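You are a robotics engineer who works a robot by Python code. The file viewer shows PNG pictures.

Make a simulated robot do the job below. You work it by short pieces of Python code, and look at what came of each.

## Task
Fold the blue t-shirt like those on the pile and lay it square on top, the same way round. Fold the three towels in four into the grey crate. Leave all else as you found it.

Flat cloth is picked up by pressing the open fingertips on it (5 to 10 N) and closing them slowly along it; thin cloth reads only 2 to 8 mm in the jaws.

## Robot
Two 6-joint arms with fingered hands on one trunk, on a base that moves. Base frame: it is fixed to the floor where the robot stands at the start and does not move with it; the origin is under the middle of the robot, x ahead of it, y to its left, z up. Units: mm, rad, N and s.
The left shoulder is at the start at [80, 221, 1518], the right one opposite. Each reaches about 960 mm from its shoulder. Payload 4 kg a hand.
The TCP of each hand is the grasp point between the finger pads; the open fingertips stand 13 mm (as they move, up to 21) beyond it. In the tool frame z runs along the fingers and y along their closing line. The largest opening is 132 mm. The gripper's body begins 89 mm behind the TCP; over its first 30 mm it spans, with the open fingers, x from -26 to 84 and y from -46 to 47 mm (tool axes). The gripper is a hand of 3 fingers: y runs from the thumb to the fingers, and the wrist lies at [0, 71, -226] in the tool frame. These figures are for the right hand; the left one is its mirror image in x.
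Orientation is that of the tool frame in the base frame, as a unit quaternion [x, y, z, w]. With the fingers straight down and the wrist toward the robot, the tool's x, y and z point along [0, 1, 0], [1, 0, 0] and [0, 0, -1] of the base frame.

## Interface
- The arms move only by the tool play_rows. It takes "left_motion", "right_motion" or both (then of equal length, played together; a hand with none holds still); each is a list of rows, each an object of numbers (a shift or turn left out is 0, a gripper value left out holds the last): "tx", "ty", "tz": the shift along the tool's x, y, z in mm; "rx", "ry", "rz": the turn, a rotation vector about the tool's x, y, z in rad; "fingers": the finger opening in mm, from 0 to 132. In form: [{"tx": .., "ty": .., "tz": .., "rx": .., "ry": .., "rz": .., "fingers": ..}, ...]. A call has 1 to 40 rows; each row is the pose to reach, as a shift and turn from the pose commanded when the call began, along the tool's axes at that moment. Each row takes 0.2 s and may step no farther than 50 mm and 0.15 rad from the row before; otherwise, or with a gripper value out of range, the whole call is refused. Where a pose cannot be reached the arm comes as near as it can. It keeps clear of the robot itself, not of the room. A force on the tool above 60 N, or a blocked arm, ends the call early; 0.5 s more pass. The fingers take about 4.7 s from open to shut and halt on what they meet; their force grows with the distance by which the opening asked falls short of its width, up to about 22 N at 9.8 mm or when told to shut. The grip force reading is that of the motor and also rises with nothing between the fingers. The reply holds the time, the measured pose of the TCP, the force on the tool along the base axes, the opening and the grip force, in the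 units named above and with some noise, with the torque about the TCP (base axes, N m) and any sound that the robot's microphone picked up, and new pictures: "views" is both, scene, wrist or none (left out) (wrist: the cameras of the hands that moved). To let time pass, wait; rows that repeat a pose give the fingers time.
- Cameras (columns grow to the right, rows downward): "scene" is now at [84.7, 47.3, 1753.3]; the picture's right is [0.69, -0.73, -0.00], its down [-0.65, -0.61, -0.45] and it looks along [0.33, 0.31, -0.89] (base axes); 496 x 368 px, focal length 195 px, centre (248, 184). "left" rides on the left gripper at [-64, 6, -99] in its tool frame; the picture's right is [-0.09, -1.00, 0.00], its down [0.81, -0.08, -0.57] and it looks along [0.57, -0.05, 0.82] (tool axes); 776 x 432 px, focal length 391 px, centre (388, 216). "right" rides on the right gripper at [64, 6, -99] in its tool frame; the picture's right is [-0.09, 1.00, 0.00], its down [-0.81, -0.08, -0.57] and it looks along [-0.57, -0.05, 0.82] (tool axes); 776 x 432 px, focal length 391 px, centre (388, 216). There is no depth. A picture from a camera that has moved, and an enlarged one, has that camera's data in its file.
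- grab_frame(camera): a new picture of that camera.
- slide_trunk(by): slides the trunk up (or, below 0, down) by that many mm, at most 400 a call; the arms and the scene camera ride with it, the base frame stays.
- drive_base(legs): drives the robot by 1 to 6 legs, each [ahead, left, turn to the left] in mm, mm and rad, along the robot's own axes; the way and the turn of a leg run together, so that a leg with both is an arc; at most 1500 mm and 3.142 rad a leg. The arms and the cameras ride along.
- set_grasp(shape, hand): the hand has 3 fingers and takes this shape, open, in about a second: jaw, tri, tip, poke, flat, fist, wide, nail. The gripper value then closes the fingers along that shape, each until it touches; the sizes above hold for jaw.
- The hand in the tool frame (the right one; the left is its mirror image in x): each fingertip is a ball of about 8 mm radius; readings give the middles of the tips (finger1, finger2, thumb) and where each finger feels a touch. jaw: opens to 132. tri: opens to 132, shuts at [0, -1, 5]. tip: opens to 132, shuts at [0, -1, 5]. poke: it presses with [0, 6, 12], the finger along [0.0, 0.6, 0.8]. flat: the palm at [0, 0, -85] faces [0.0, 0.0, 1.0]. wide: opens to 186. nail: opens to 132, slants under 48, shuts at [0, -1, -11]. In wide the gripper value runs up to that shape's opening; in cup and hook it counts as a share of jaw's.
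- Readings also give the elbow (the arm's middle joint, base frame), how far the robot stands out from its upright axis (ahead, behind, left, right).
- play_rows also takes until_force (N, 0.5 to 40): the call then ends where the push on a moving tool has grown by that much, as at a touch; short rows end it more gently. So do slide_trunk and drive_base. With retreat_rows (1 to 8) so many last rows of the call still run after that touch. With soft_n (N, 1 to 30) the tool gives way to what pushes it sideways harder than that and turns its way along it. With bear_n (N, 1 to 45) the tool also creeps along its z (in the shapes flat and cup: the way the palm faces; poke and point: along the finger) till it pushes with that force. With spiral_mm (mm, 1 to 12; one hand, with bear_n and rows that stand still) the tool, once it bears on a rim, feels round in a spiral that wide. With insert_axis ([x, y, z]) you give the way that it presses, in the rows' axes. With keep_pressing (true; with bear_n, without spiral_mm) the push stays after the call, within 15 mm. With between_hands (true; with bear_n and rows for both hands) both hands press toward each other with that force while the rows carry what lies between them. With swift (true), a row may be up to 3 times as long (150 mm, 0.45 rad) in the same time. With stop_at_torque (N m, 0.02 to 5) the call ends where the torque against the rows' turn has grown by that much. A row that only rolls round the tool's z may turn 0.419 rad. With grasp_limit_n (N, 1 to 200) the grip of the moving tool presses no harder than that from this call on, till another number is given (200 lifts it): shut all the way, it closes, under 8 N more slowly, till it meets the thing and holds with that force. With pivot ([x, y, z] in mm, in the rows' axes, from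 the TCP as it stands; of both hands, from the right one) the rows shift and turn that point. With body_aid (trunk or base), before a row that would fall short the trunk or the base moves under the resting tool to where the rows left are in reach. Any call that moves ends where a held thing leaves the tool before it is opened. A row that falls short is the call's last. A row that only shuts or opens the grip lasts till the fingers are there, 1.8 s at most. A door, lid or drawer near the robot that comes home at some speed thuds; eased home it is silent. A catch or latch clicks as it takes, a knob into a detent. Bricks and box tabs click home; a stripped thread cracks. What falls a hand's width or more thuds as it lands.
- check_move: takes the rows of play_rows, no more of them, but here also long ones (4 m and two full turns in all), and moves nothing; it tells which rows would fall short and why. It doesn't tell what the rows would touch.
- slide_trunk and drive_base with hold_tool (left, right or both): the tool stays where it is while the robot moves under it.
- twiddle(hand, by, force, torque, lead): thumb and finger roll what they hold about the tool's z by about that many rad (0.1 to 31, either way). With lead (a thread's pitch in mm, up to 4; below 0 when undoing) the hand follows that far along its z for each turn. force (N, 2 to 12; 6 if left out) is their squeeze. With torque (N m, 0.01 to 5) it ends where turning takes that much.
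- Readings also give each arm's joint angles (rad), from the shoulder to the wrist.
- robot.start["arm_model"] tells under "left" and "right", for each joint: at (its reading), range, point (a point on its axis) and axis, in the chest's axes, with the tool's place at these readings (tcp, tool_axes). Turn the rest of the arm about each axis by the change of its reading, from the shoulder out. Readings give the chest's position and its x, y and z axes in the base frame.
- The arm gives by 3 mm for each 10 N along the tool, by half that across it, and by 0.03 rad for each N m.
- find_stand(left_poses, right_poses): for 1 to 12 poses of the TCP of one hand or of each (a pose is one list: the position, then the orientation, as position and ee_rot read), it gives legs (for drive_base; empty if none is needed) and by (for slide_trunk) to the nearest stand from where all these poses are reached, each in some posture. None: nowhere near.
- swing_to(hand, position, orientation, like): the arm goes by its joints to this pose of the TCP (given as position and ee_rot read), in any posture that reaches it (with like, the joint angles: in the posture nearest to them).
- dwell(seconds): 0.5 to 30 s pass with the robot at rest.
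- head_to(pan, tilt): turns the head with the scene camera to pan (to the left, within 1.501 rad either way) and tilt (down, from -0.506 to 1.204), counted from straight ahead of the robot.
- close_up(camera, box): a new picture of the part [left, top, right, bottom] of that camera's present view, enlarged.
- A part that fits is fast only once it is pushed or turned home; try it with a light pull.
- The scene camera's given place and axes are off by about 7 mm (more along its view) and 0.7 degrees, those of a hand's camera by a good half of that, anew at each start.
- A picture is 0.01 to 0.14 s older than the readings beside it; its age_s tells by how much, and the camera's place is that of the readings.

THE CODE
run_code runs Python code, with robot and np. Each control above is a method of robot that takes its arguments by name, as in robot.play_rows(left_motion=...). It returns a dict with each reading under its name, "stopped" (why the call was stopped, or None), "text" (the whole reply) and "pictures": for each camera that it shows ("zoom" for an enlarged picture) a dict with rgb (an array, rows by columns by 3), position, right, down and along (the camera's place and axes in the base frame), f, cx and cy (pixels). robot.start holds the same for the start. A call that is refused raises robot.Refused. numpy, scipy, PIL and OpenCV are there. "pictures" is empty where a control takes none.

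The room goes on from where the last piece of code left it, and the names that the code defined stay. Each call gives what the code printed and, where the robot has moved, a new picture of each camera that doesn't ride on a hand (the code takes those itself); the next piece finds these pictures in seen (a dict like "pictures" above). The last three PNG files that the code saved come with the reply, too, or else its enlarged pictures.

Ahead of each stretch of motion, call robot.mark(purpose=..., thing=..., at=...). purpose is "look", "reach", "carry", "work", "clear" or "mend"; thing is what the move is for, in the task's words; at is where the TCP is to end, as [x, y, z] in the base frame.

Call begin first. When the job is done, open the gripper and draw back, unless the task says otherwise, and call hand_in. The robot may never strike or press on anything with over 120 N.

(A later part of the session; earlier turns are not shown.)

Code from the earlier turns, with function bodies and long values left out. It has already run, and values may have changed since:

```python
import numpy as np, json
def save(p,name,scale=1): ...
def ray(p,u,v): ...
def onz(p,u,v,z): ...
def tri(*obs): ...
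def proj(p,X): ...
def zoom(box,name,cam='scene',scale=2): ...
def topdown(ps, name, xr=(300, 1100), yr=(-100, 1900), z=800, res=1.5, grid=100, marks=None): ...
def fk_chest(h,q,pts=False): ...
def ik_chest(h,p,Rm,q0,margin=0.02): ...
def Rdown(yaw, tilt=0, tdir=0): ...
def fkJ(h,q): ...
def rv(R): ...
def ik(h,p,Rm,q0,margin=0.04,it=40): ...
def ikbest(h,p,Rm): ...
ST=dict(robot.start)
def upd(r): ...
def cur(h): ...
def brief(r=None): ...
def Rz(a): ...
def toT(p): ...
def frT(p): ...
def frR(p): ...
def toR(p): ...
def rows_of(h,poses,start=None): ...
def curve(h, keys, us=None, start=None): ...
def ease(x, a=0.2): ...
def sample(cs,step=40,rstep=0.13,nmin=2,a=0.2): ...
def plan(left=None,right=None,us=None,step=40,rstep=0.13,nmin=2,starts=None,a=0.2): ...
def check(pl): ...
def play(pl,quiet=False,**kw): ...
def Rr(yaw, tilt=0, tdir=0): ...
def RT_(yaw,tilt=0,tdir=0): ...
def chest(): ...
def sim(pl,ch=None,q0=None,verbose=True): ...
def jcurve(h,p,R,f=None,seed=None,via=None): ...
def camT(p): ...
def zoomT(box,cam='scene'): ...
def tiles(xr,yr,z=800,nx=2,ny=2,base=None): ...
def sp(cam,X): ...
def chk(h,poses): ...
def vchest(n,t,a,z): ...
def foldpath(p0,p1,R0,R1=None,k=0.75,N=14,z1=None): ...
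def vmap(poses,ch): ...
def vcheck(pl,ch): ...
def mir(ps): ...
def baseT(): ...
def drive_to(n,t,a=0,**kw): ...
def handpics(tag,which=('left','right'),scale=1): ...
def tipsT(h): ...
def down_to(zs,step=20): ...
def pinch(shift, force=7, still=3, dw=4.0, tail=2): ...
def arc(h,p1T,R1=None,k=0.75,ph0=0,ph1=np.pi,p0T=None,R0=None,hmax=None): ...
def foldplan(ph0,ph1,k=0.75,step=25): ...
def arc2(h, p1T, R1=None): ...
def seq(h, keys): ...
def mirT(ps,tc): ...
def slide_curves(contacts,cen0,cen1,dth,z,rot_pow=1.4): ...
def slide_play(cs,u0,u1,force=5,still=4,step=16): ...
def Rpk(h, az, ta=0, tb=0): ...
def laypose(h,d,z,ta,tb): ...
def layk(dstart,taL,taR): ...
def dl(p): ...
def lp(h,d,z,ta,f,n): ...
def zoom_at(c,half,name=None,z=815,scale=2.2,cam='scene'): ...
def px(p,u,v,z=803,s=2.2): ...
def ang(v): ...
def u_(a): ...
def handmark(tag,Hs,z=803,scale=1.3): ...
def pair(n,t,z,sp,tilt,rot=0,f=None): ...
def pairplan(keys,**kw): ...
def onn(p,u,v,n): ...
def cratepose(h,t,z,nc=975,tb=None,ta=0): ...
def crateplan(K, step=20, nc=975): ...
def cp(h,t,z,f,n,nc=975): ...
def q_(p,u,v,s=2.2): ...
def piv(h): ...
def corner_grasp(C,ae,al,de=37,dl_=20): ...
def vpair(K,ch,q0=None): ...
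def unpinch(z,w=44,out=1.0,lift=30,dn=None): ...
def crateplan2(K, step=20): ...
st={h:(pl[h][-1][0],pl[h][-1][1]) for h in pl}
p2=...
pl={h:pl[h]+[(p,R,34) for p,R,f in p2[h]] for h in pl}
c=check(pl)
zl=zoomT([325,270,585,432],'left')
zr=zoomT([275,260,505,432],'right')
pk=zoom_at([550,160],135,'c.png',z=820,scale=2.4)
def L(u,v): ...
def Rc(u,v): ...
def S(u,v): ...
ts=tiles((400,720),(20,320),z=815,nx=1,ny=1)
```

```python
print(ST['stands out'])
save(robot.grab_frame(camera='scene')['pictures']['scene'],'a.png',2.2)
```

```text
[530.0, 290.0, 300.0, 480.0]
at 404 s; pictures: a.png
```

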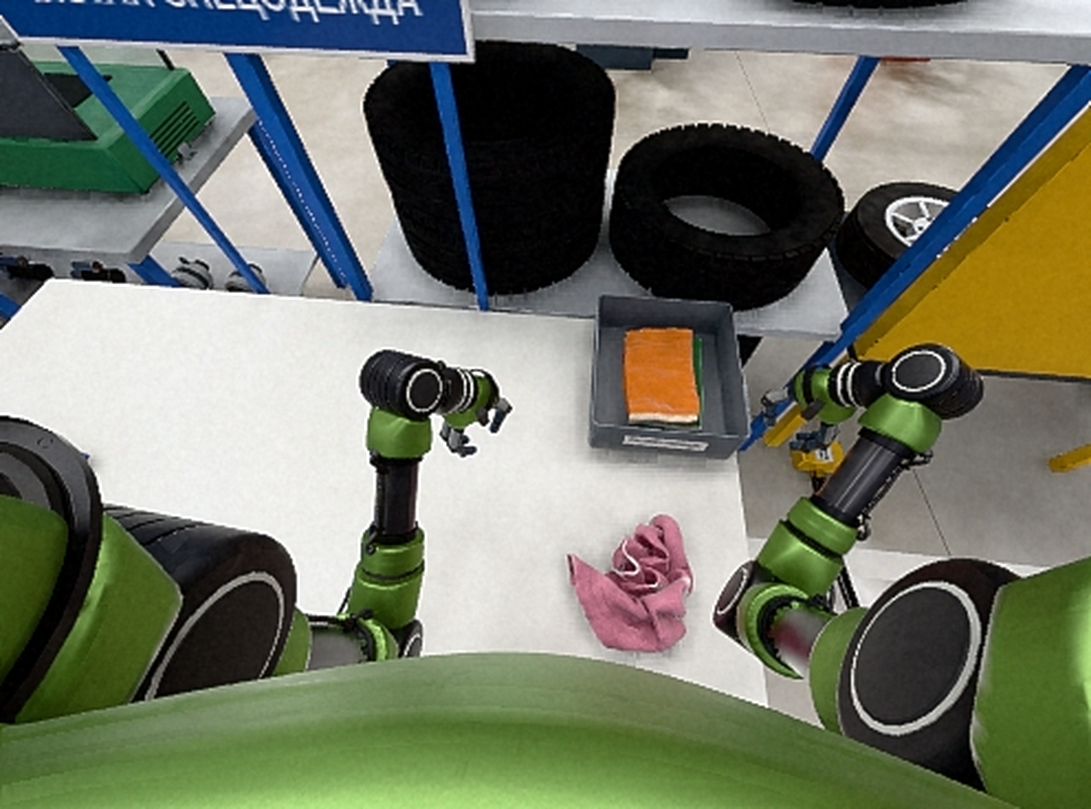

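```python
def pinkposes(z,sp_in=0,lean=0.2):
    L_=np.array([566,243,z]);R_=np.array([445,186,z]);d=(L_-R_)/np.linalg.norm(L_-R_);az=np.arctan2(d[1],d[0])
    return (frT(L_-d*sp_in),RT_(-0.15,lean,az+np.pi),None),(frT(R_+d*sp_in),RT_(-2.85,lean,az),None)
for st_ in[(40,450,0),(0,450,0),(60,520,0),(60,520,-0.3),(0,350,0),(90,600,-0.4)]:
  for zc in(1394,1500):
    ch=vchest(*st_,zc)
    Ps=[pinkposes(z) for z in(900,860,820)]
    pl={'left':[p[0] for p in Ps],'right':[p[1] for p in Ps]}
    res=sim(pl,ch,verbose=False)
    print(st_,zc,{h:np.round(res[h][0]).tolist() for h in res},[l[:110] for l in vcheck(pl,ch).split('\n') if 'fingertips' not in l])
```

```text
(40, 450, 0) 1394 {'left': [39.0, 38.0, 55.0], 'right': [0.0, 0.0, 0.0]} ['left hand would fall short: row 1, 2, 3 (row 1: joint 5 at its end (1 is at the shoulder); short by 162.0 mm a', "right hand would fall short: row 2, 3 (row 2: the arm would meet the robot's body; short by 24.0 mm and 0.0 ra"]
(40, 450, 0) 1500 {'left': [68.0, 84.0, 102.0], 'right': [0.0, 0.0, 0.0]} ['left hand would fall short: row 1, 2, 3 (row 1: the arm is stretched; short by 63.0 mm and 0.367 rad; no clear', "right hand would fall short: row 1 (row 1: the arm would meet the robot's body; short by 4.0 mm and 0.017 rad;"]
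(0, 450, 0) 1394 {'left': [47.0, 58.0, 78.0], 'right': [0.0, 0.0, 0.0]} ['left hand would fall short: row 1, 2, 3 (row 1: joint 5 at its end (1 is at the shoulder); short by 162.0 mm a']
(0, 450, 0) 1500 {'left': [93.0, 114.0, 132.0], 'right': [0.0, 0.0, 0.0]} ['left hand would fall short: row 1, 2, 3 (row 1: the arm is stretched; short by 85.0 mm and 0.471 rad; no clear']
(60, 520, 0) 1394 {'left': [45.0, 63.0, 85.0], 'right': [0.0, 0.0, 0.0]} ['left hand would fall short: row 1, 2, 3 (row 1: joint 5 at its end (1 is at the shoulder); short by 129.0 mm a']
(60, 520, 0) 1500 {'left': [96.0, 113.0, 132.0], 'right': [0.0, 0.0, 0.0]} ['left hand would fall short: row 1, 2, 3 (row 1: the arm is stretched; short by 86.0 mm and 0.436 rad; no clear']
(60, 520, -0.3) 1394 {'left': [13.0, 12.0, 30.0], 'right': [0.0, 0.0, 0.0]} ['left hand would fall short: row 1, 2, 3 (row 1: joint 5 at its end (1 is at the shoulder); short by 120.0 mm a']
(60, 520, -0.3) 1500 {'left': [41.0, 58.0, 76.0], 'right': [0.0, 0.0, 0.0]} ['left hand would fall short: row 1, 2, 3 (row 1: the arm is stretched; short by 33.0 mm and 0.192 rad; no clear']
(0, 350, 0) 1394 {'left': [11.0, 20.0, 35.0], 'right': [0.0, 0.0, 0.0]} ['left hand would fall short: row 1, 2, 3 (row 1: joint 5 at its end (1 is at the shoulder); short by 165.0 mm a']
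(0, 350, 0) 1500 {'left': [49.0, 74.0, 94.0], 'right': [0.0, 0.0, 0.0]} ['left hand would fall short: row 1, 2, 3 (row 1: joint 5 at its end (1 is at the shoulder); short by 144.0 mm a']
(90, 600, -0.4) 1394 {'left': [10.0, 28.0, 45.0], 'right': [0.0, 0.0, 0.0]} ['left hand would fall short: row 1, 2, 3 (row 1: joint 5 at its end (1 is at the shoulder); short by 79.0 mm an']
(90, 600, -0.4) 1500 {'left': [57.0, 75.0, 94.0], 'right': [0.0, 0.0, 0.0]} ['left hand would fall short: row 1, 2, 3 (row 1: the arm is stretched; short by 44.0 mm and 0.227 rad; the last']
at 404 s; pictures: scene
```

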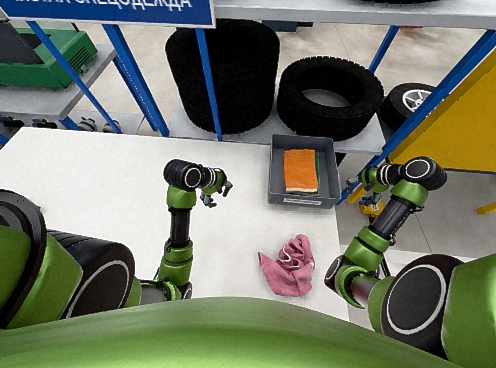

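```python
def pinkposes(z,yl=-0.15,yr=-2.85,ll=0.0,lr=0.3,sp_in=0):
    L_=np.array([566,243,z]);R_=np.array([445,186,z]);d=(L_-R_)/np.linalg.norm(L_-R_);az=np.arctan2(d[1],d[0])
    return (frT(L_-d*sp_in),RT_(yl,ll,-1.3),None),(frT(R_+d*sp_in),RT_(yr,lr,az),None)
for st_ in[(40,450,0),(80,450,-0.3),(90,520,-0.4),(110,560,-0.6),(150,620,-0.7)]:
  for zc in(1394,):
   for yl,ll in((0.1,0.0),(0.1,0.2)):
    ch=vchest(*st_,zc)
    Ps=[pinkposes(z,yl=yl,ll=ll) for z in(880,850,820)]
    pl={'left':[p[0] for p in Ps],'right':[p[1] for p in Ps]}
    res=sim(pl,ch,verbose=False)
    print(st_,zc,yl,ll,{h:np.round(res[h][0]).tolist() for h in res},[l[:110] for l in vcheck(pl,ch).split('\n') if 'fingertips' not in l])
```

```text
(40, 450, 0) 1394 0.1 0.0 {'left': [3.0, 18.0, 30.0], 'right': [0.0, 0.0, 0.0]} ['left hand would fall short: row 2, 3 (row 2: the arm is stretched; short by 31.0 mm and 0.0 rad; the last pose', "right hand would fall short: row 1, 2, 3 (row 1: the arm would meet the robot's body; short by 11.0 mm and 0.0"]
(40, 450, 0) 1394 0.1 0.2 {'left': [0.0, 0.0, 0.0], 'right': [0.0, 0.0, 0.0]} ["right hand would fall short: row 1, 2, 3 (row 1: the arm would meet the robot's body; short by 11.0 mm and 0.0"]
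(80, 450, -0.3) 1394 0.1 0.0 {'left': [46.0, 24.0, 0.0], 'right': [0.0, 0.0, 0.0]} ['left hand would fall short: row 1, 2, 3 (row 1: joint 5 at its end (1 is at the shoulder); short by 83.0 mm an']
(80, 450, -0.3) 1394 0.1 0.2 {'left': [24.0, 4.0, 0.0], 'right': [0.0, 0.0, 0.0]} ['left hand would fall short: row 1 (row 1: joint 5 at its end (1 is at the shoulder); short by 37.0 mm and 0.27']
(90, 520, -0.4) 1394 0.1 0.0 {'left': [16.0, 0.0, 0.0], 'right': [0.0, 0.0, 0.0]} ['left hand would fall short: row 1 (row 1: joint 5 at its end (1 is at the shoulder); short by 46.0 mm and 0.31']
(90, 520, -0.4) 1394 0.1 0.2 {'left': [0.0, 0.0, 0.0], 'right': [0.0, 0.0, 0.0]} ['every row is in reach']
(110, 560, -0.6) 1394 0.1 0.0 {'left': [18.0, 0.0, 0.0], 'right': [0.0, 0.0, 0.0]} ['left hand would fall short: row 1 (row 1: joint 5 at its end (1 is at the shoulder); short by 27.0 mm and 0.19']
(110, 560, -0.6) 1394 0.1 0.2 {'left': [0.0, 0.0, 0.0], 'right': [0.0, 0.0, 0.0]} ['every row is in reach']
(150, 620, -0.7) 1394 0.1 0.0 {'left': [0.0, 0.0, 0.0], 'right': [0.0, 0.0, 0.0]} ['every row is in reach']
(150, 620, -0.7) 1394 0.1 0.2 {'left': [0.0, 0.0, 0.0], 'right': [0.0, 0.0, 0.0]} ['every row is in reach']
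at 404 s; pictures: scene
```

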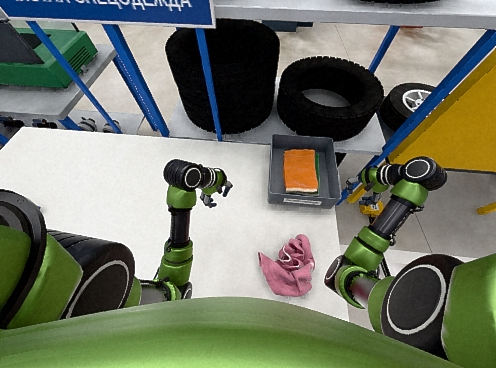

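```python
for st_ in[(325,298.5,0),(260,298,0),(200,298,0),(150,298,0),(250,450,0),(325,560,0)]:
  for zc in(1394,1480,1560):
    ch=vchest(*st_,zc)
    pl={'right':[(frT([562,238,z]),RT_(-0.35,0.1,np.pi-0.35),None) for z in(900,860,820)]}
    res=sim(pl,ch,verbose=False)
    print(st_,zc,{h:(np.round(res[h][0]).tolist(),np.round(res[h][1][-1],2).tolist()) for h in res},[l[:100] for l in vcheck(pl,ch).split('\n') if 'fingertips' not in l])
```

```text
(325, 298.5, 0) 1394 {'right': ([129.0, 95.0, 63.0], [-0.48, -0.28, 0.0, 2.0, 0.72, -1.99, 1.13])} ['right hand would fall short: row 1, 2, 3 (row 1: joint 5 at its end (1 is at the shoulder); short by']
(325, 298.5, 0) 1480 {'right': ([59.0, 29.0, 0.0], [-0.5, -0.26, 0.0, 1.73, 0.63, -1.99, 0.95])} ['right hand would fall short: row 1, 2, 3 (row 1: joint 5 at its end (1 is at the shoulder); short by']
(325, 298.5, 0) 1560 {'right': ([0.0, 0.0, 0.0], [-0.5, -0.19, 0.0, 1.42, 0.59, -1.79, 0.81])} ['right hand would fall short: row 1, 2 (row 1: joint 5 at its end (1 is at the shoulder); short by 42']
(260, 298, 0) 1394 {'right': ([154.0, 121.0, 88.0], [-0.39, -0.12, 0.0, 1.87, 0.69, -1.99, 1.06])} ['right hand would fall short: row 1, 2, 3 (row 1: joint 5 at its end (1 is at the shoulder); short by']
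(260, 298, 0) 1480 {'right': ([83.0, 51.0, 20.0], [-0.4, -0.11, 0.0, 1.59, 0.59, -1.99, 0.88])} ['right hand would fall short: row 1, 2, 3 (row 1: joint 5 at its end (1 is at the shoulder); short by']
(260, 298, 0) 1560 {'right': ([20.0, 0.0, 0.0], [-0.41, -0.04, 0.0, 1.27, 0.54, -1.84, 0.74])} ['right hand would fall short: row 1, 2 (row 1: joint 5 at its end (1 is at the shoulder); short by 38']
(200, 298, 0) 1394 {'right': ([164.0, 132.0, 98.0], [-0.33, 0.03, 0.0, 1.72, 0.66, -1.99, 0.99])} ['right hand would fall short: row 1, 2, 3 (row 1: joint 5 at its end (1 is at the shoulder); short by']
(200, 298, 0) 1480 {'right': ([93.0, 60.0, 26.0], [-0.34, 0.04, 0.0, 1.43, 0.55, -1.99, 0.81])} ['right hand would fall short: row 1, 2, 3 (row 1: joint 5 at its end (1 is at the shoulder); short by']
(200, 298, 0) 1560 {'right': ([26.0, 0.0, 0.0], [-0.34, 0.13, 0.0, 1.08, 0.5, -1.84, 0.67])} ['right hand would fall short: row 1, 2 (row 1: joint 5 at its end (1 is at the shoulder); short by 36']
(150, 298, 0) 1394 {'right': ([164.0, 132.0, 98.0], [-0.29, 0.16, 0.0, 1.56, 0.62, -1.99, 0.93])} ['right hand would fall short: row 1, 2, 3 (row 1: joint 5 at its end (1 is at the shoulder); short by']
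(150, 298, 0) 1480 {'right': ([93.0, 59.0, 24.0], [-0.3, 0.18, 0.0, 1.26, 0.52, -1.99, 0.76])} ['right hand would fall short: row 1, 2, 3 (row 1: joint 5 at its end (1 is at the shoulder); short by']
(150, 298, 0) 1560 {'right': ([24.0, 0.0, 0.0], [-0.31, 0.29, 0.0, 0.85, 0.47, -1.8, 0.61])} ['right hand would fall short: row 1, 2 (row 1: joint 5 at its end (1 is at the shoulder); short by 34']
(250, 450, 0) 1394 {'right': ([350.0, 262.0, 195.0], [0.11, -0.15, 0.0, 2.01, 0.35, -1.99, 0.47])} ['right hand would fall short: row 1, 2, 3 (row 1: joint 5 at its end (1 is at the shoulder); short by']
(250, 450, 0) 1480 {'right': ([186.0, 134.0, 88.0], [0.07, -0.15, 0.0, 1.66, 0.26, -1.99, 0.37])} ['right hand would fall short: row 1, 2, 3 (row 1: joint 5 at its end (1 is at the shoulder); short by']
(250, 450, 0) 1560 {'right': ([88.0, 47.0, 7.0], [0.06, -0.08, 0.0, 1.31, 0.23, -1.99, 0.3])} ['right hand would fall short: row 1, 2, 3 (row 1: joint 5 at its end (1 is at the shoulder); short by']
(325, 560, 0) 1394 {'right': ([380.0, 293.0, 209.0], [0.46, -0.27, 0.0, 2.14, -0.17, -1.99, -0.23])} ['right hand would fall short: row 1, 2, 3 (row 1: joint 5 at its end (1 is at the shoulder); short by']
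(325, 560, 0) 1480 {'right': ([200.0, 143.0, 95.0], [0.49, -0.26, 0.0, 1.76, -0.13, -1.99, -0.18])} ['right hand would fall short: row 1, 2, 3 (row 1: joint 5 at its end (1 is at the shoulder); short by']
(325, 560, 0) 1560 {'right': ([95.0, 53.0, 13.0], [0.49, -0.19, 0.0, 1.42, -0.12, -1.99, -0.15])} ['right hand would fall short: row 1, 2, 3 (row 1: joint 5 at its end (1 is at the shoulder); short by']
at 404 s; pictures: scene
```

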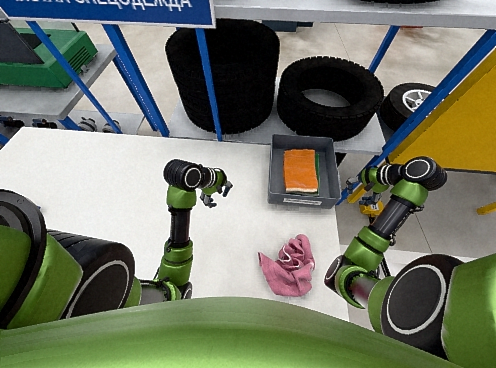

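```python
for zc in(1520,1560,1584):
  for yaw,ln in((-0.5,0),(-0.5,0.08),(-0.7,0),(-0.7,0.08)):
    ch=vchest(325,298.5,0,zc)
    pl={'right':[(frT([700,100,950]),RT_(-1.4),None),(frT([600,210,910]),RT_(yaw-0.2),None)]+[(frT([562,238,z]),RT_(yaw,ln,np.pi+yaw),None) for z in(865,845,818)]}
    res=sim(pl,ch,verbose=False)
    print(zc,yaw,ln,{h:(np.round(res[h][0]).tolist(),np.round(res[h][1][-1],2).tolist()) for h in res},[l[:100] for l in vcheck(pl,ch).split('\n') if 'fingertips' not in l])
```

```text
1520 -0.5 0 {'right': ([0.0, 0.0, 0.0, 0.0, 0.0], [-0.54, -0.3, 0.0, 1.66, 0.6, -1.74, 1.02])} ['every row is in reach']
1520 -0.5 0.08 {'right': ([0.0, 0.0, 0.0, 0.0, 0.0], [-0.48, -0.27, 0.0, 1.61, 0.64, -1.8, 0.98])} ['every row is in reach']
1520 -0.7 0 {'right': ([0.0, 0.0, 0.0, 0.0, 0.0], [-0.51, -0.33, 0.0, 1.68, 0.65, -1.63, 1.16])} ['every row is in reach']
1520 -0.7 0.08 {'right': ([0.0, 0.0, 0.0, 0.0, 0.0], [-0.44, -0.31, 0.0, 1.64, 0.7, -1.69, 1.11])} ['every row is in reach']
1560 -0.5 0 {'right': ([0.0, 0.0, 0.0, 0.0, 0.0], [-0.54, -0.26, 0.0, 1.5, 0.59, -1.64, 0.96])} ['every row is in reach']
1560 -0.5 0.08 {'right': ([0.0, 0.0, 0.0, 0.0, 0.0], [-0.48, -0.23, 0.0, 1.45, 0.63, -1.71, 0.91])} ['every row is in reach']
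1560 -0.7 0 {'right': ([0.0, 0.0, 0.0, 0.0, 0.0], [-0.51, -0.29, 0.0, 1.52, 0.65, -1.54, 1.09])} ['every row is in reach']
1560 -0.7 0.08 {'right': ([0.0, 0.0, 0.0, 0.0, 0.0], [-0.44, -0.26, 0.0, 1.48, 0.7, -1.6, 1.03])} ['every row is in reach']
1584 -0.5 0 {'right': ([0.0, 0.0, 0.0, 0.0, 0.0], [-0.54, -0.23, 0.0, 1.4, 0.59, -1.58, 0.92])} ['every row is in reach']
1584 -0.5 0.08 {'right': ([0.0, 0.0, 0.0, 0.0, 0.0], [-0.48, -0.19, 0.0, 1.35, 0.63, -1.65, 0.87])} ['every row is in reach']
1584 -0.7 0 {'right': ([0.0, 0.0, 0.0, 0.0, 0.0], [-0.51, -0.26, 0.0, 1.42, 0.65, -1.48, 1.05])} ['every row is in reach']
1584 -0.7 0.08 {'right': ([0.0, 0.0, 0.0, 0.0, 0.0], [-0.44, -0.23, 0.0, 1.38, 0.7, -1.55, 0.98])} ['every row is in reach']
at 404 s; pictures: scene
```

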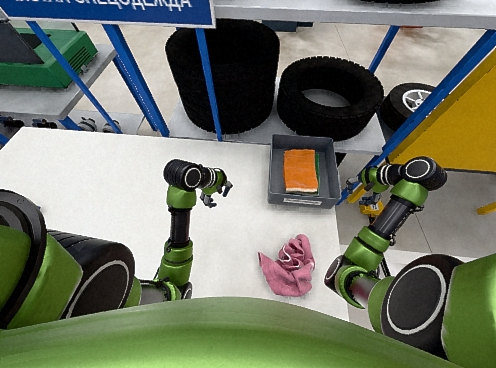

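```python
robot.mark(purpose='reach',thing='pink towel',at=frT([561,238,820]).tolist())
r=upd(robot.slide_trunk(by=130));brief(r)
pl=plan(right=[(frT([680,110,1010]),RT_(-1.4),32),(frT([585,222,915]),RT_(-0.65,0.04,np.pi-0.5),30),(frT([561,238,866]),RT_(-0.5,0.07,np.pi-0.5),30)],step=42)
c=check(pl);print(c[:200],len(pl['right']))
if c.startswith('every'):
    play(pl)
    H=handpics('b',which=('right',));handmark('b',H,z=808,scale=1.5)
    pk=zoom_at([550,200],135,'c.png',z=820,scale=2.2)
    print(tipsT('right').round())
```

```text
left pos [ 612.6  581.9 1117.9] T [ 720.7  441.1 1117.9] F [-0.8, -1.9, 1.0] w 32.9 gf 0.0 q [-0.084, -0.14, 0.0, 2.428, 0.464, -1.721, 2.588]
right pos [ 776.7   94.7 1112.9] T [ 779.3  -69.7 1112.9] F [-0.4, -1.1, -0.3] w 33.2 gf 0.0 q [0.543, 0.147, 0.0, 2.084, 0.768, -1.986, 2.114]
t 406.0 base [255.6, 359.9, 0.205] chest z 1524.7
right hand would fall short: row 5, 6, 7, 8, 9 (row 5: joint 5 at its end (1 is at the shoulder); short by 21.0 mm and 0.087 rad; another posture of the arm reaches the last pose; with body_aid the ro 19
at 406 s; pictures: scene
```

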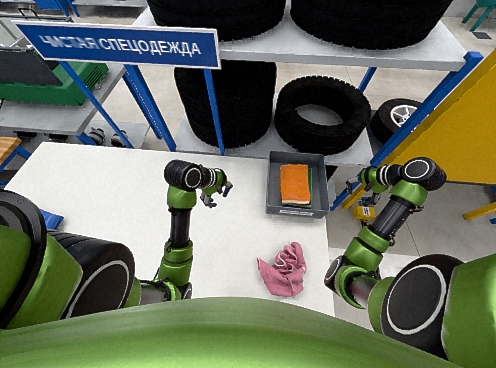

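```python
for keys in ([(frT([720,20,1010]),RT_(-1.9),32),(frT([640,140,945]),RT_(-1.2),32),(frT([575,228,900]),RT_(-0.6,0.04,np.pi-0.5),30),(frT([561,238,866]),RT_(-0.5,0.07,np.pi-0.5),30)],):
    pl=plan(right=keys,step=42)
    c=check(pl);print(c[:200],len(pl['right']))
if c.startswith('every'):
    play(pl)
    H=handpics('b',which=('right',));handmark('b',H,z=808,scale=1.5)
    pk=zoom_at([550,200],135,'c.png',z=820,scale=2.2)
    print(tipsT('right').round())
```

```text
every row is in reach
right fingertips at the last pose, as now bent (base frame): [[528.0, 355.0, 859.0], [521.0, 332.0, 859.0], [476.0, 358.0, 863.0]] 20
left pos [ 613.1  582.6 1118.8] T [ 721.3  441.6 1118.8] F [-0.4, -2.2, 0.9] w 32.9 gf 0.2 q [-0.084, -0.136, 0.0, 2.426, 0.464, -1.724, 2.59]
right pos [500.8 351.2 866. ] T [563.1 238.8 866. ] F [0.0, -1.6, 0.8] w 30.1 gf 0.2 q [-0.482, -0.298, 0.0, 1.78, 0.654, -1.892, 1.068]
t 410.6 base [255.6, 359.9, 0.205] chest z 1524.7
[[589. 238. 859.]
 [577. 217. 860.]
 [542. 250. 864.]]
at 411 s; pictures: scene, b.png, c.png
```

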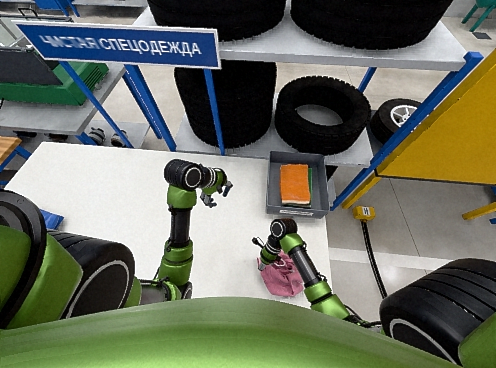

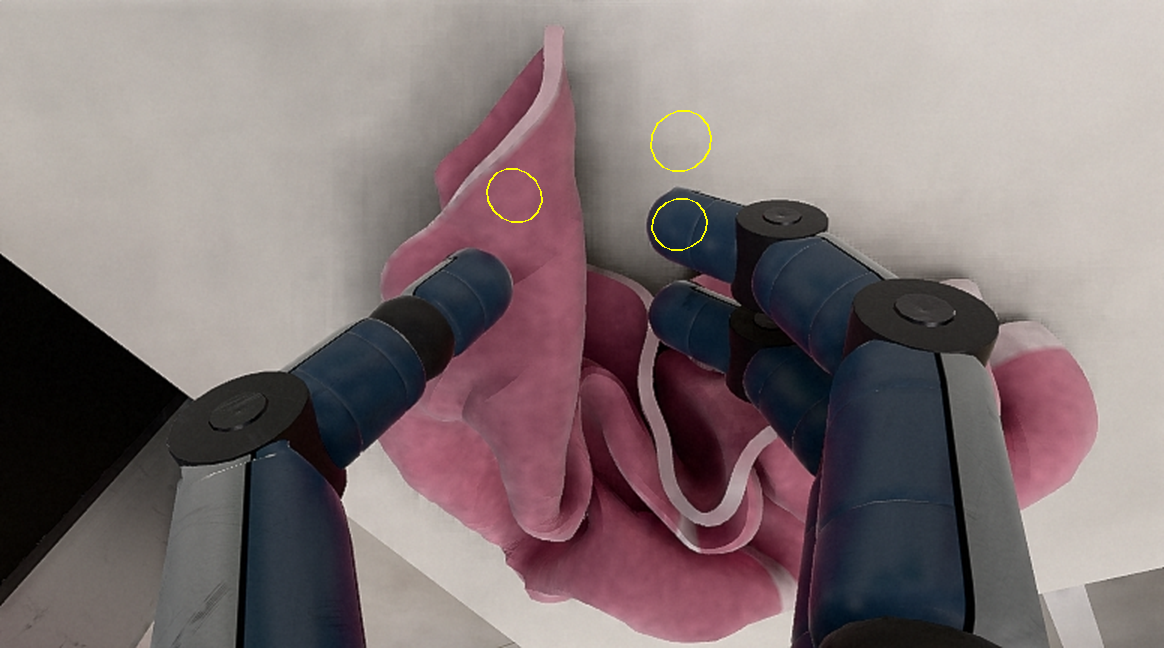

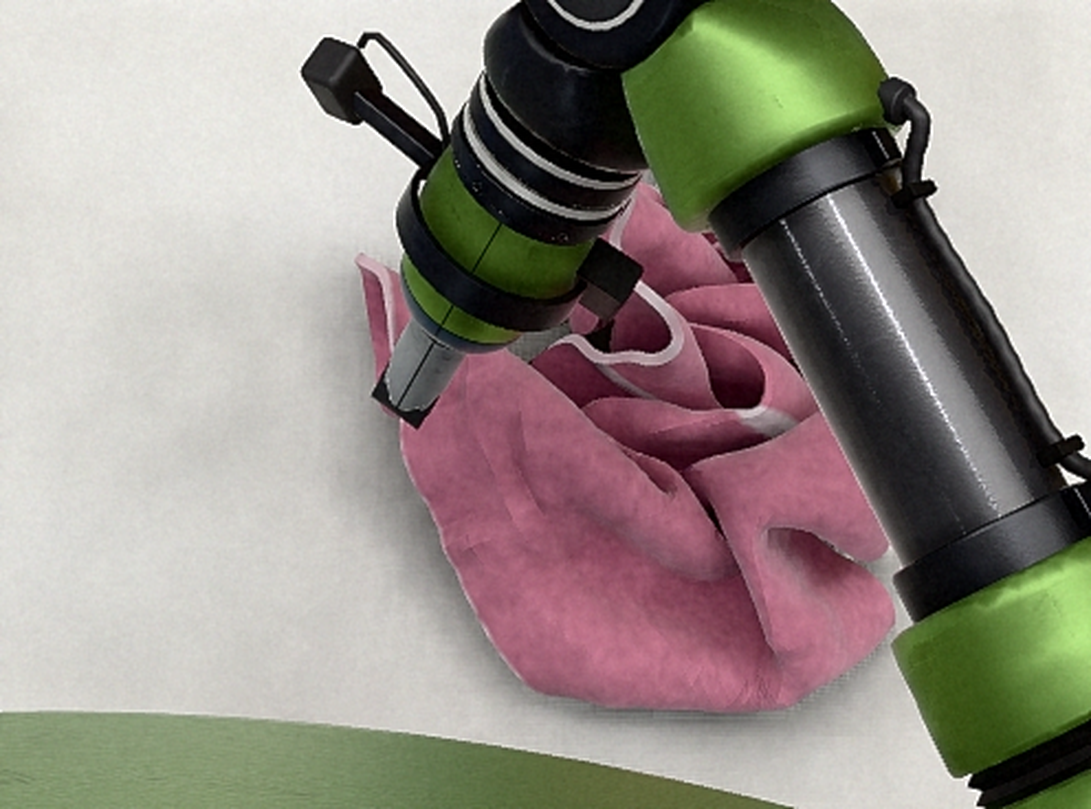

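```python
pl=plan(right=[(frT([561,236,822]),RT_(-0.5,0.07,np.pi-0.5),None)],step=14)
play(pl,until_force=6)
pinch({'right':-0.9},force=7)
H=handpics('b',which=('right',),scale=1.5)
print(tipsT('right').round())
```

```text
left pos [ 613.1  582.6 1118.8] T [ 721.3  441.6 1118.8] F [-0.6, -2.1, 0.9] w 32.9 gf 0.0 q [-0.084, -0.136, 0.0, 2.426, 0.464, -1.724, 2.59]
right pos [499.5 347.5 822.3] T [561.1 235.5 822.3] F [-1.6, -0.7, 1.4] w 30.1 gf 0.1 q [-0.475, -0.274, 0.0, 1.628, 0.628, -1.799, 0.977]
t 413.3 base [255.6, 359.9, 0.205] chest z 1524.7
left pos [ 612.8  582.5 1118.8] T [ 721.   441.6 1118.8] F [-0.5, -2.3, 0.9] w 32.9 gf 0.0 q [-0.084, -0.136, 0.0, 2.426, 0.464, -1.724, 2.59]
right pos [488.5 351.2 813.1] T [551.1 241.4 813.1] F [-0.6, -1.8, 6.5] w 6.6 gf 21.7 q [-0.513, -0.281, 0.0, 1.606, 0.639, -1.754, 0.991]
t 416.7 base [255.6, 359.9, 0.205] chest z 1524.7
[[558. 250. 811.]
 [548. 229. 812.]
 [551. 242. 816.]]
at 417 s; pictures: scene, b.png
```

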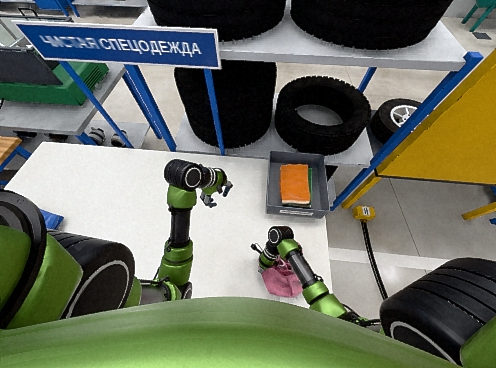

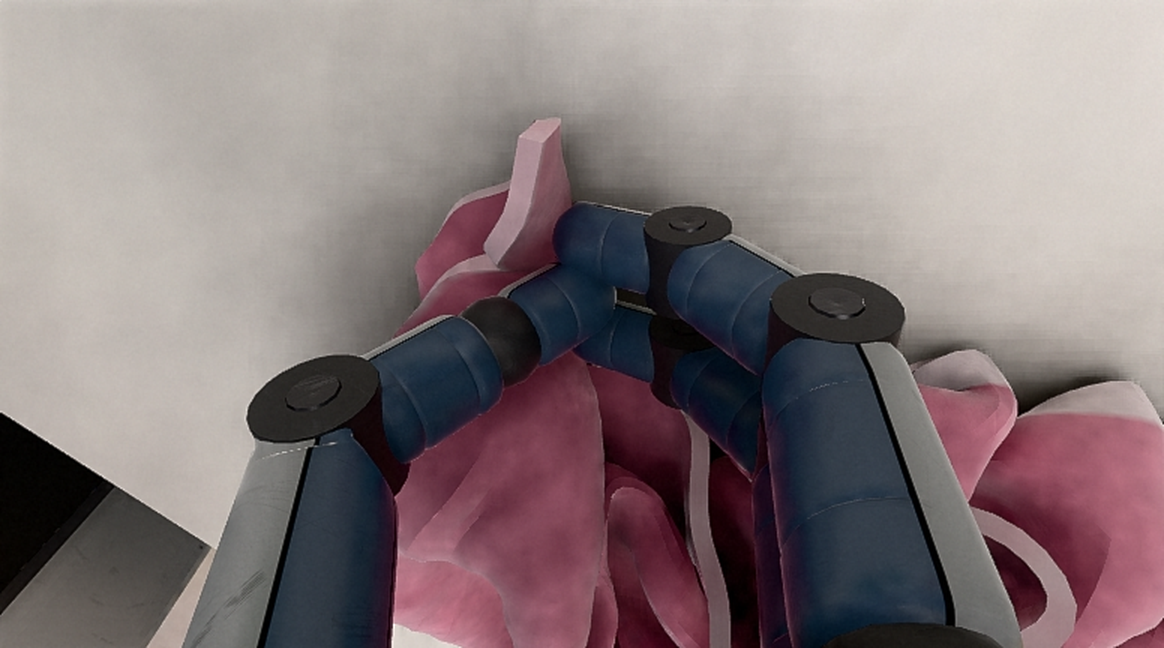

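```python
print(ST['text'][:1500])
robot.mark(purpose='carry',thing='pink towel',at=frT([600,280,870]).tolist())
pl=plan(right=[(frT([555,246,835]),RT_(-0.52,0.04,np.pi-0.5),None),(frT([575,262,865]),RT_(-0.62),None)],step=12)
play(pl)
H=handpics('b',which=('right',),scale=1.5)
print(tipsT('right').round())
```

```text
t: 0.0
left_position: [728.2, 221.6, 986.6]
left_ee_rot: [0.685, 0.685, 0.175, 0.175]
left_force: [0.0, 0.0, 0.0]
left_ft_torque: [0.0, 0.0, 0.0]
left_width: 131.9
left_gripper_force: 0.0
left_shape: jaw
left_fingertips: [[-12.0, 74.3, 5.0], [12.3, 73.5, 4.9], [0.2, -74.9, 3.8]]
left_joint angles: [0.0, 0.641, 0.0, 0.988, 0.0, -1.824, 0.0]
left_elbow: [334.0, 221.0, 1240.0]
right_position: [564.7, 57.2, 950.3]
right_ee_rot: [0.707, 0.707, -0.001, 0.0]
right_force: [0.0, 0.0, 0.0]
right_ft_torque: [0.0, 0.0, 0.0]
right_width: 131.9
right_gripper_force: 0.1
right_shape: jaw
right_fingertips: [[12.2, 74.2, 4.7], [-11.9, 74.0, 5.7], [0.5, -75.1, 4.1]]
right_joint angles: [-0.466, 0.763, 0.0, 0.639, 0.326, -2.021, 0.515]
right_elbow: [336.0, -92.0, 1273.0]
trunk travel left (down, up): [-770.0, 70.0]
robot x, y, heading: [1.9, 2.9, 0.002]
stands out: [810.0, 290.0, 290.0, 320.0]
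chest position: [5.4, 1.2, 1517.7]
chest axes: [[1.0, 0.0, -0.0035], [0.0, 1.0, -0.0008], [0.0035, 0.0008, 1.0]]
head pan, tilt: [0.757, 1.101]
STOPPED: stopped in row 6 (right hand): the held thing left the tool; the commanded pose is now the measured one
left pos [ 613.1  582.7 1118.9] T [ 721.3  441.7 1118.9] F [-0.2, -2.2, 0.7] w 32.9 gf 0.2 q [-0.084, -0.136, 0.0, 2.426, 0.464, -1.724, 2.59]
right pos [502.3 370.3 857. ] T [568.6 257.2 857. ] F [-0.7, -1.3, 0.0] w 0.0 gf 18.1 q [-0.562, -0.293, 0.0, 1.763, 0.648, -1.759, 1.171]
t 418.3 base [255.6, 359.9, 0.205] chest z 1524.7
[[580. 264. 853.]
 [566. 244. 852.]
 [563. 261. 853.]]
at 418 s; pictures: scene, b.png
```

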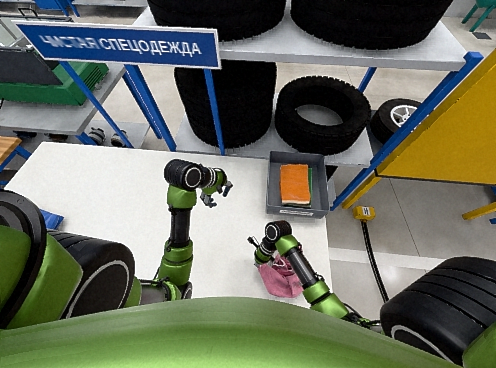

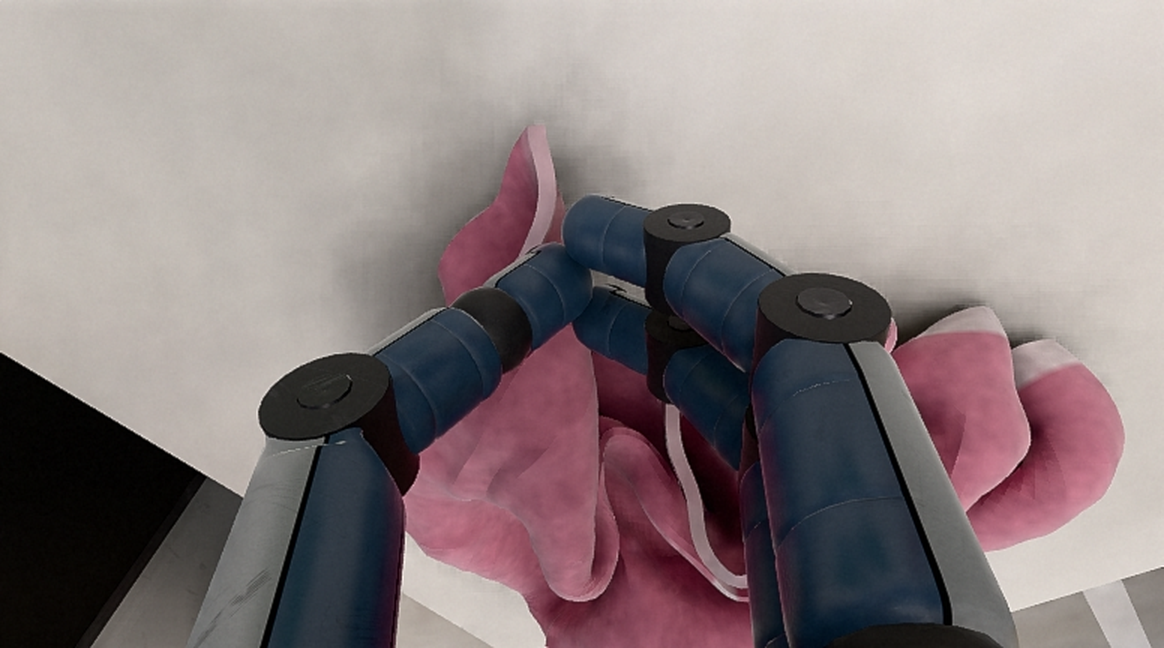

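```python
robot.mark(purpose='mend',thing='pink towel',at=frT([545,232,862]).tolist())
pl={'right':seq('right',[([548,234,862],RT_(-0.35),44,8)])}
print(check(pl)[:80])
play(pl)
H=handpics('b',which=('right',));handmark('b',H,z=815,scale=1.5)
pk=zoom_at([550,200],135,'c.png',z=820,scale=2.2)
print(tipsT('right').round())
```

```text
every row is in reach
right fingertips at the last pose, as now bent (base frame
left pos [ 613.   582.5 1118.9] T [ 721.2  441.6 1118.9] F [-0.3, -1.8, 0.8] w 32.9 gf 0.0 q [-0.084, -0.136, 0.0, 2.426, 0.464, -1.724, 2.59]
right pos [486.8 343.5 861.8] T [547.8 234.2 861.8] F [-0.5, -1.2, 0.0] w 43.8 gf 0.1 q [-0.567, -0.337, 0.0, 1.812, 0.571, -1.892, 0.983]
t 420.5 base [255.6, 359.9, 0.205] chest z 1524.7
[[580. 234. 857.]
 [572. 213. 856.]
 [518. 245. 857.]]
at 421 s; pictures: scene, b.png, c.png
```

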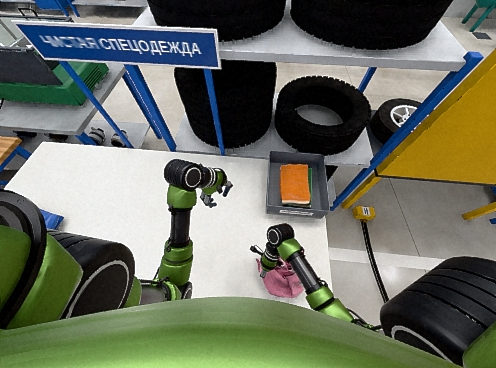

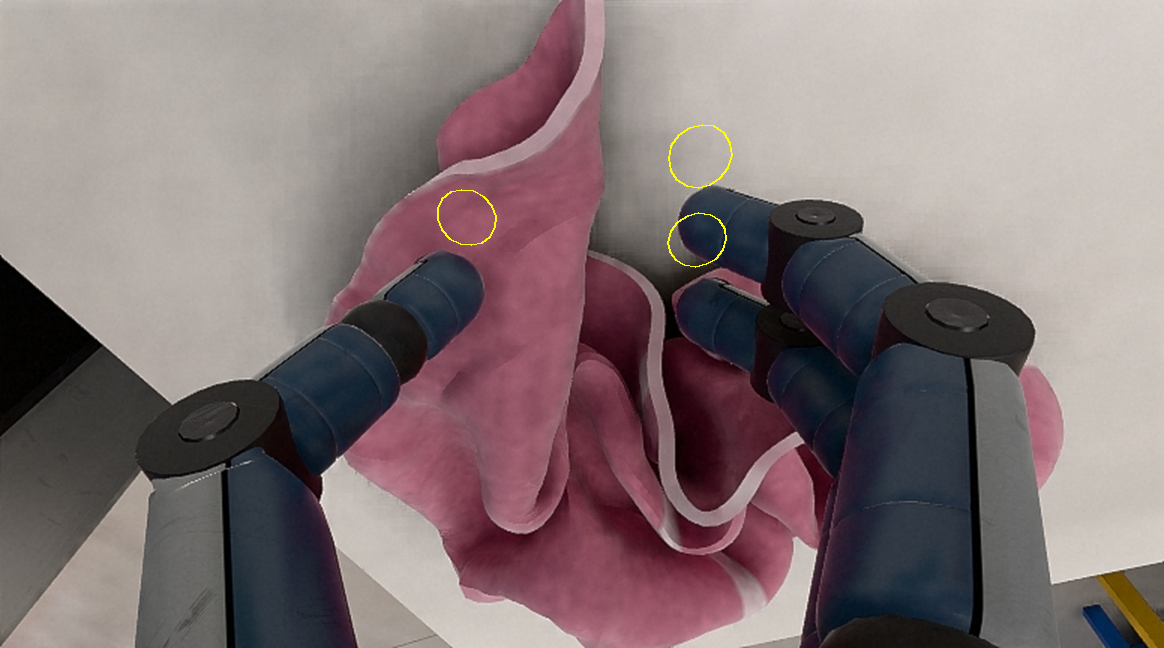

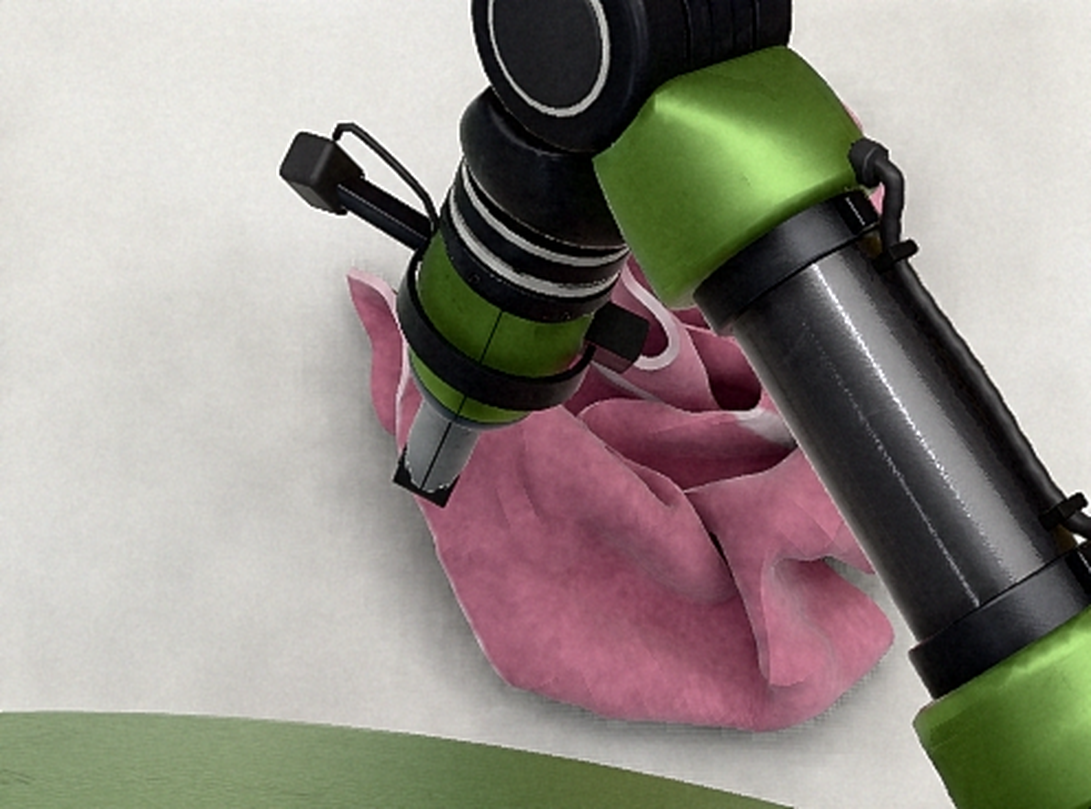

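```python
robot.mark(purpose='mend',thing='pink towel',at=frT([546,236,820]).tolist())
pl=plan(right=[(frT([546,236,823]),RT_(-0.25),None)],step=14)
c=check(pl);print(c[:80])
if c.startswith('every'):
    play(pl,until_force=6)
    H=handpics('a',which=('right',),scale=1.5)
    pinch({'right':-0.5},force=8)
    H=handpics('b',which=('right',),scale=1.5)
    print(tipsT('right').round())
```

```text
every row is in reach
right fingertips at the last pose, as now bent (base frame
left pos [ 613.   582.6 1118.9] T [ 721.2  441.7 1118.9] F [-0.4, -2.3, 1.0] w 32.9 gf 0.0 q [-0.084, -0.136, 0.0, 2.426, 0.464, -1.724, 2.59]
right pos [484.5 344.6 824.4] T [545.8 235.8 824.4] F [-1.2, -1.3, 4.9] w 43.8 gf 0.0 q [-0.597, -0.297, 0.0, 1.669, 0.524, -1.843, 0.862]
t 422.7 base [255.6, 359.9, 0.205] chest z 1524.8
left pos [ 613.   582.4 1118.9] T [ 721.2  441.5 1118.9] F [-0.7, -2.2, 1.0] w 32.9 gf 0.1 q [-0.084, -0.136, 0.0, 2.426, 0.464, -1.724, 2.59]
right pos [476.2 345.8 820.3] T [537.9 238.7 820.3] F [0.7, -2.1, 7.8] w 9.4 gf 21.9 q [-0.628, -0.309, 0.0, 1.665, 0.531, -1.812, 0.883]
t 427.1 base [255.6, 359.9, 0.205] chest z 1524.7
[[550. 248. 816.]
 [543. 226. 816.]
 [531. 240. 820.]]
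at 427 s; pictures: scene, a.png, b.png
```

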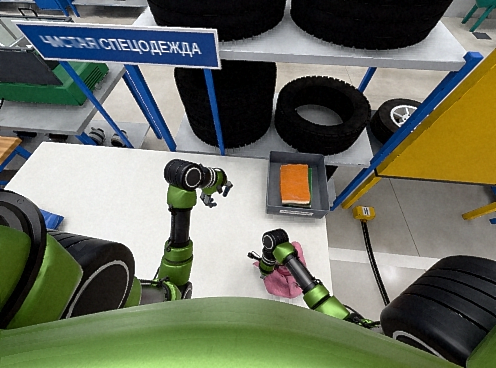

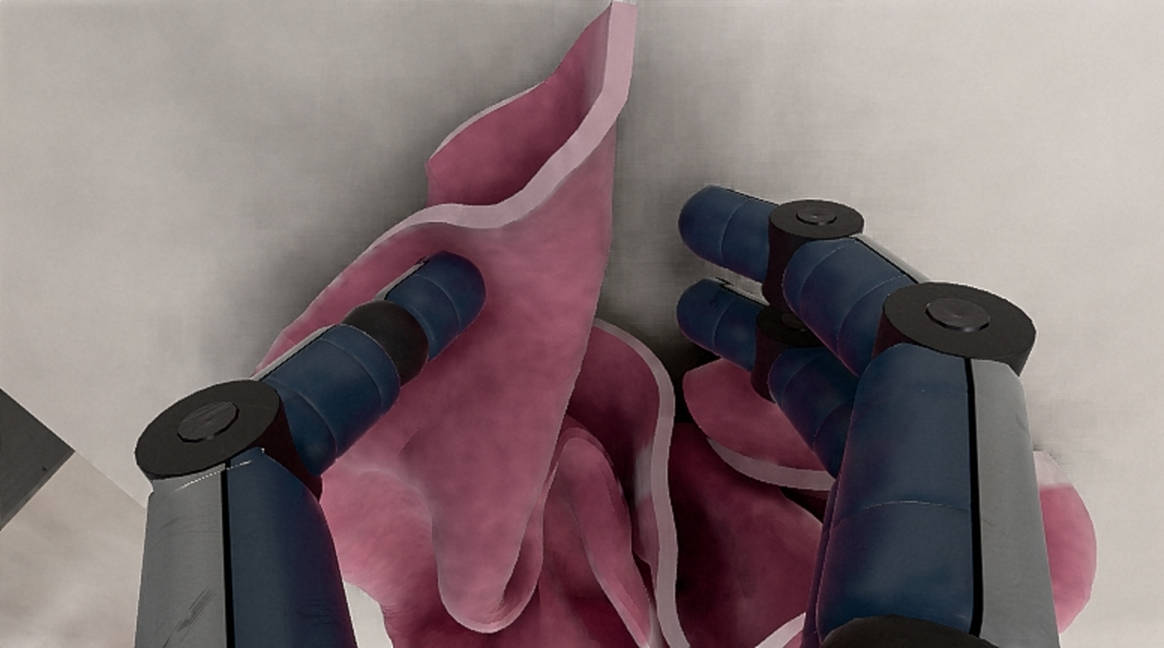

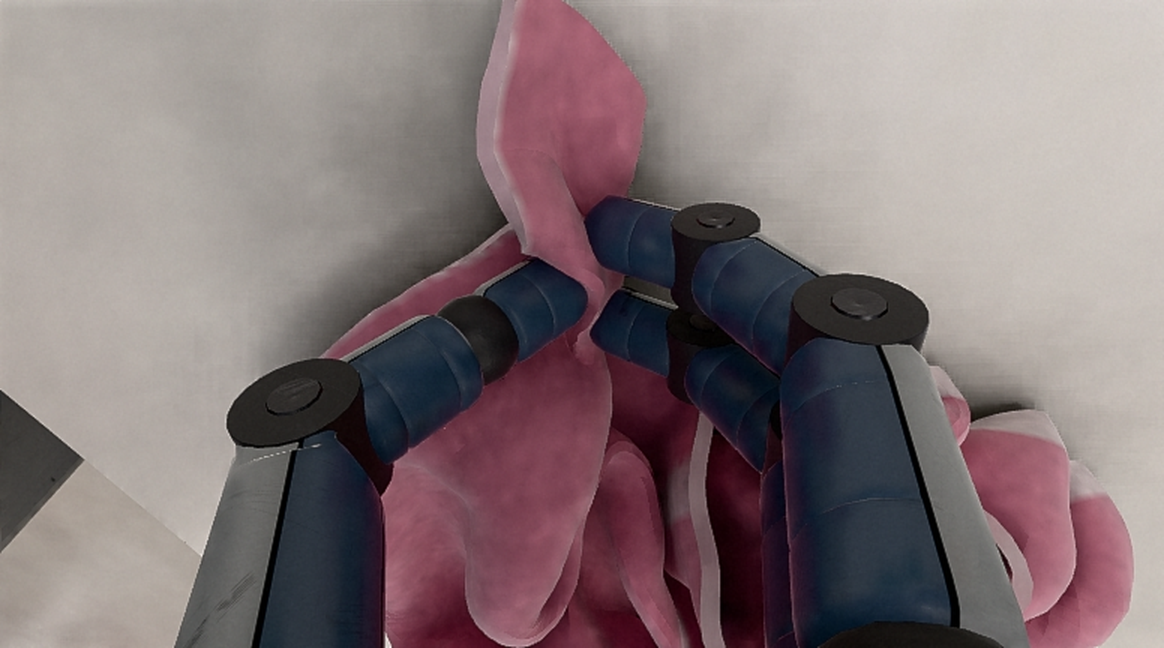

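```python
pl=plan(right=[(frT([552,255,865]),RT_(-0.45),None),(frT([625,345,965]),RT_(-0.85,0.25,0.3),None),(frT([790,470,1085]),RT_(-1.3,0.55,0.2),None)],
        left=[(frT([740,510,1095]),RT_(2.35),None),(frT([780,640,1045]),RT_(2.45),None),(frT([830,760,1000]),RT_(2.5),None)],us=[0.2,0.58,1],step=26)
c=check(pl);print(c[:250],len(pl['right']))
if c.startswith('every'):
    robot.mark(purpose='carry',thing='pink towel',at=frT([790,470,1085]).tolist())
    play(pl)
    H=handpics('b',scale=1.3)
    pk=zoom_at([720,400],230,'c.png',z=920,scale=2.2)
```

```text
every row is in reach
left fingertips at the last pose, as now bent (base frame): [[635.0, 938.0, 995.0], [625.0, 916.0, 995.0], [676.0, 905.0, 996.0]]
right fingertips at the last pose, as now bent (base frame): [[687.0, 622.0, 1086.0], [669.0, 613. 29
left pos [ 652.8  916.8 1000.4] T [ 830.   760.2 1000.4] F [-0.4, -2.1, 0.9] w 32.9 gf 0.1 q [0.663, 0.232, 0.0, 1.621, 0.674, -1.616, 1.955]
right pos [ 672.9  624.7 1083. ] T [ 788.6  470.3 1083. ] F [-2.3, -1.3, -1.0] w 7.0 gf 22.4 q [-0.819, 0.145, 0.0, 1.892, 0.33, -1.274, 1.941]
t 434.1 base [255.6, 359.9, 0.205] chest z 1524.7
at 435 s; pictures: scene, b.png, c.png
```

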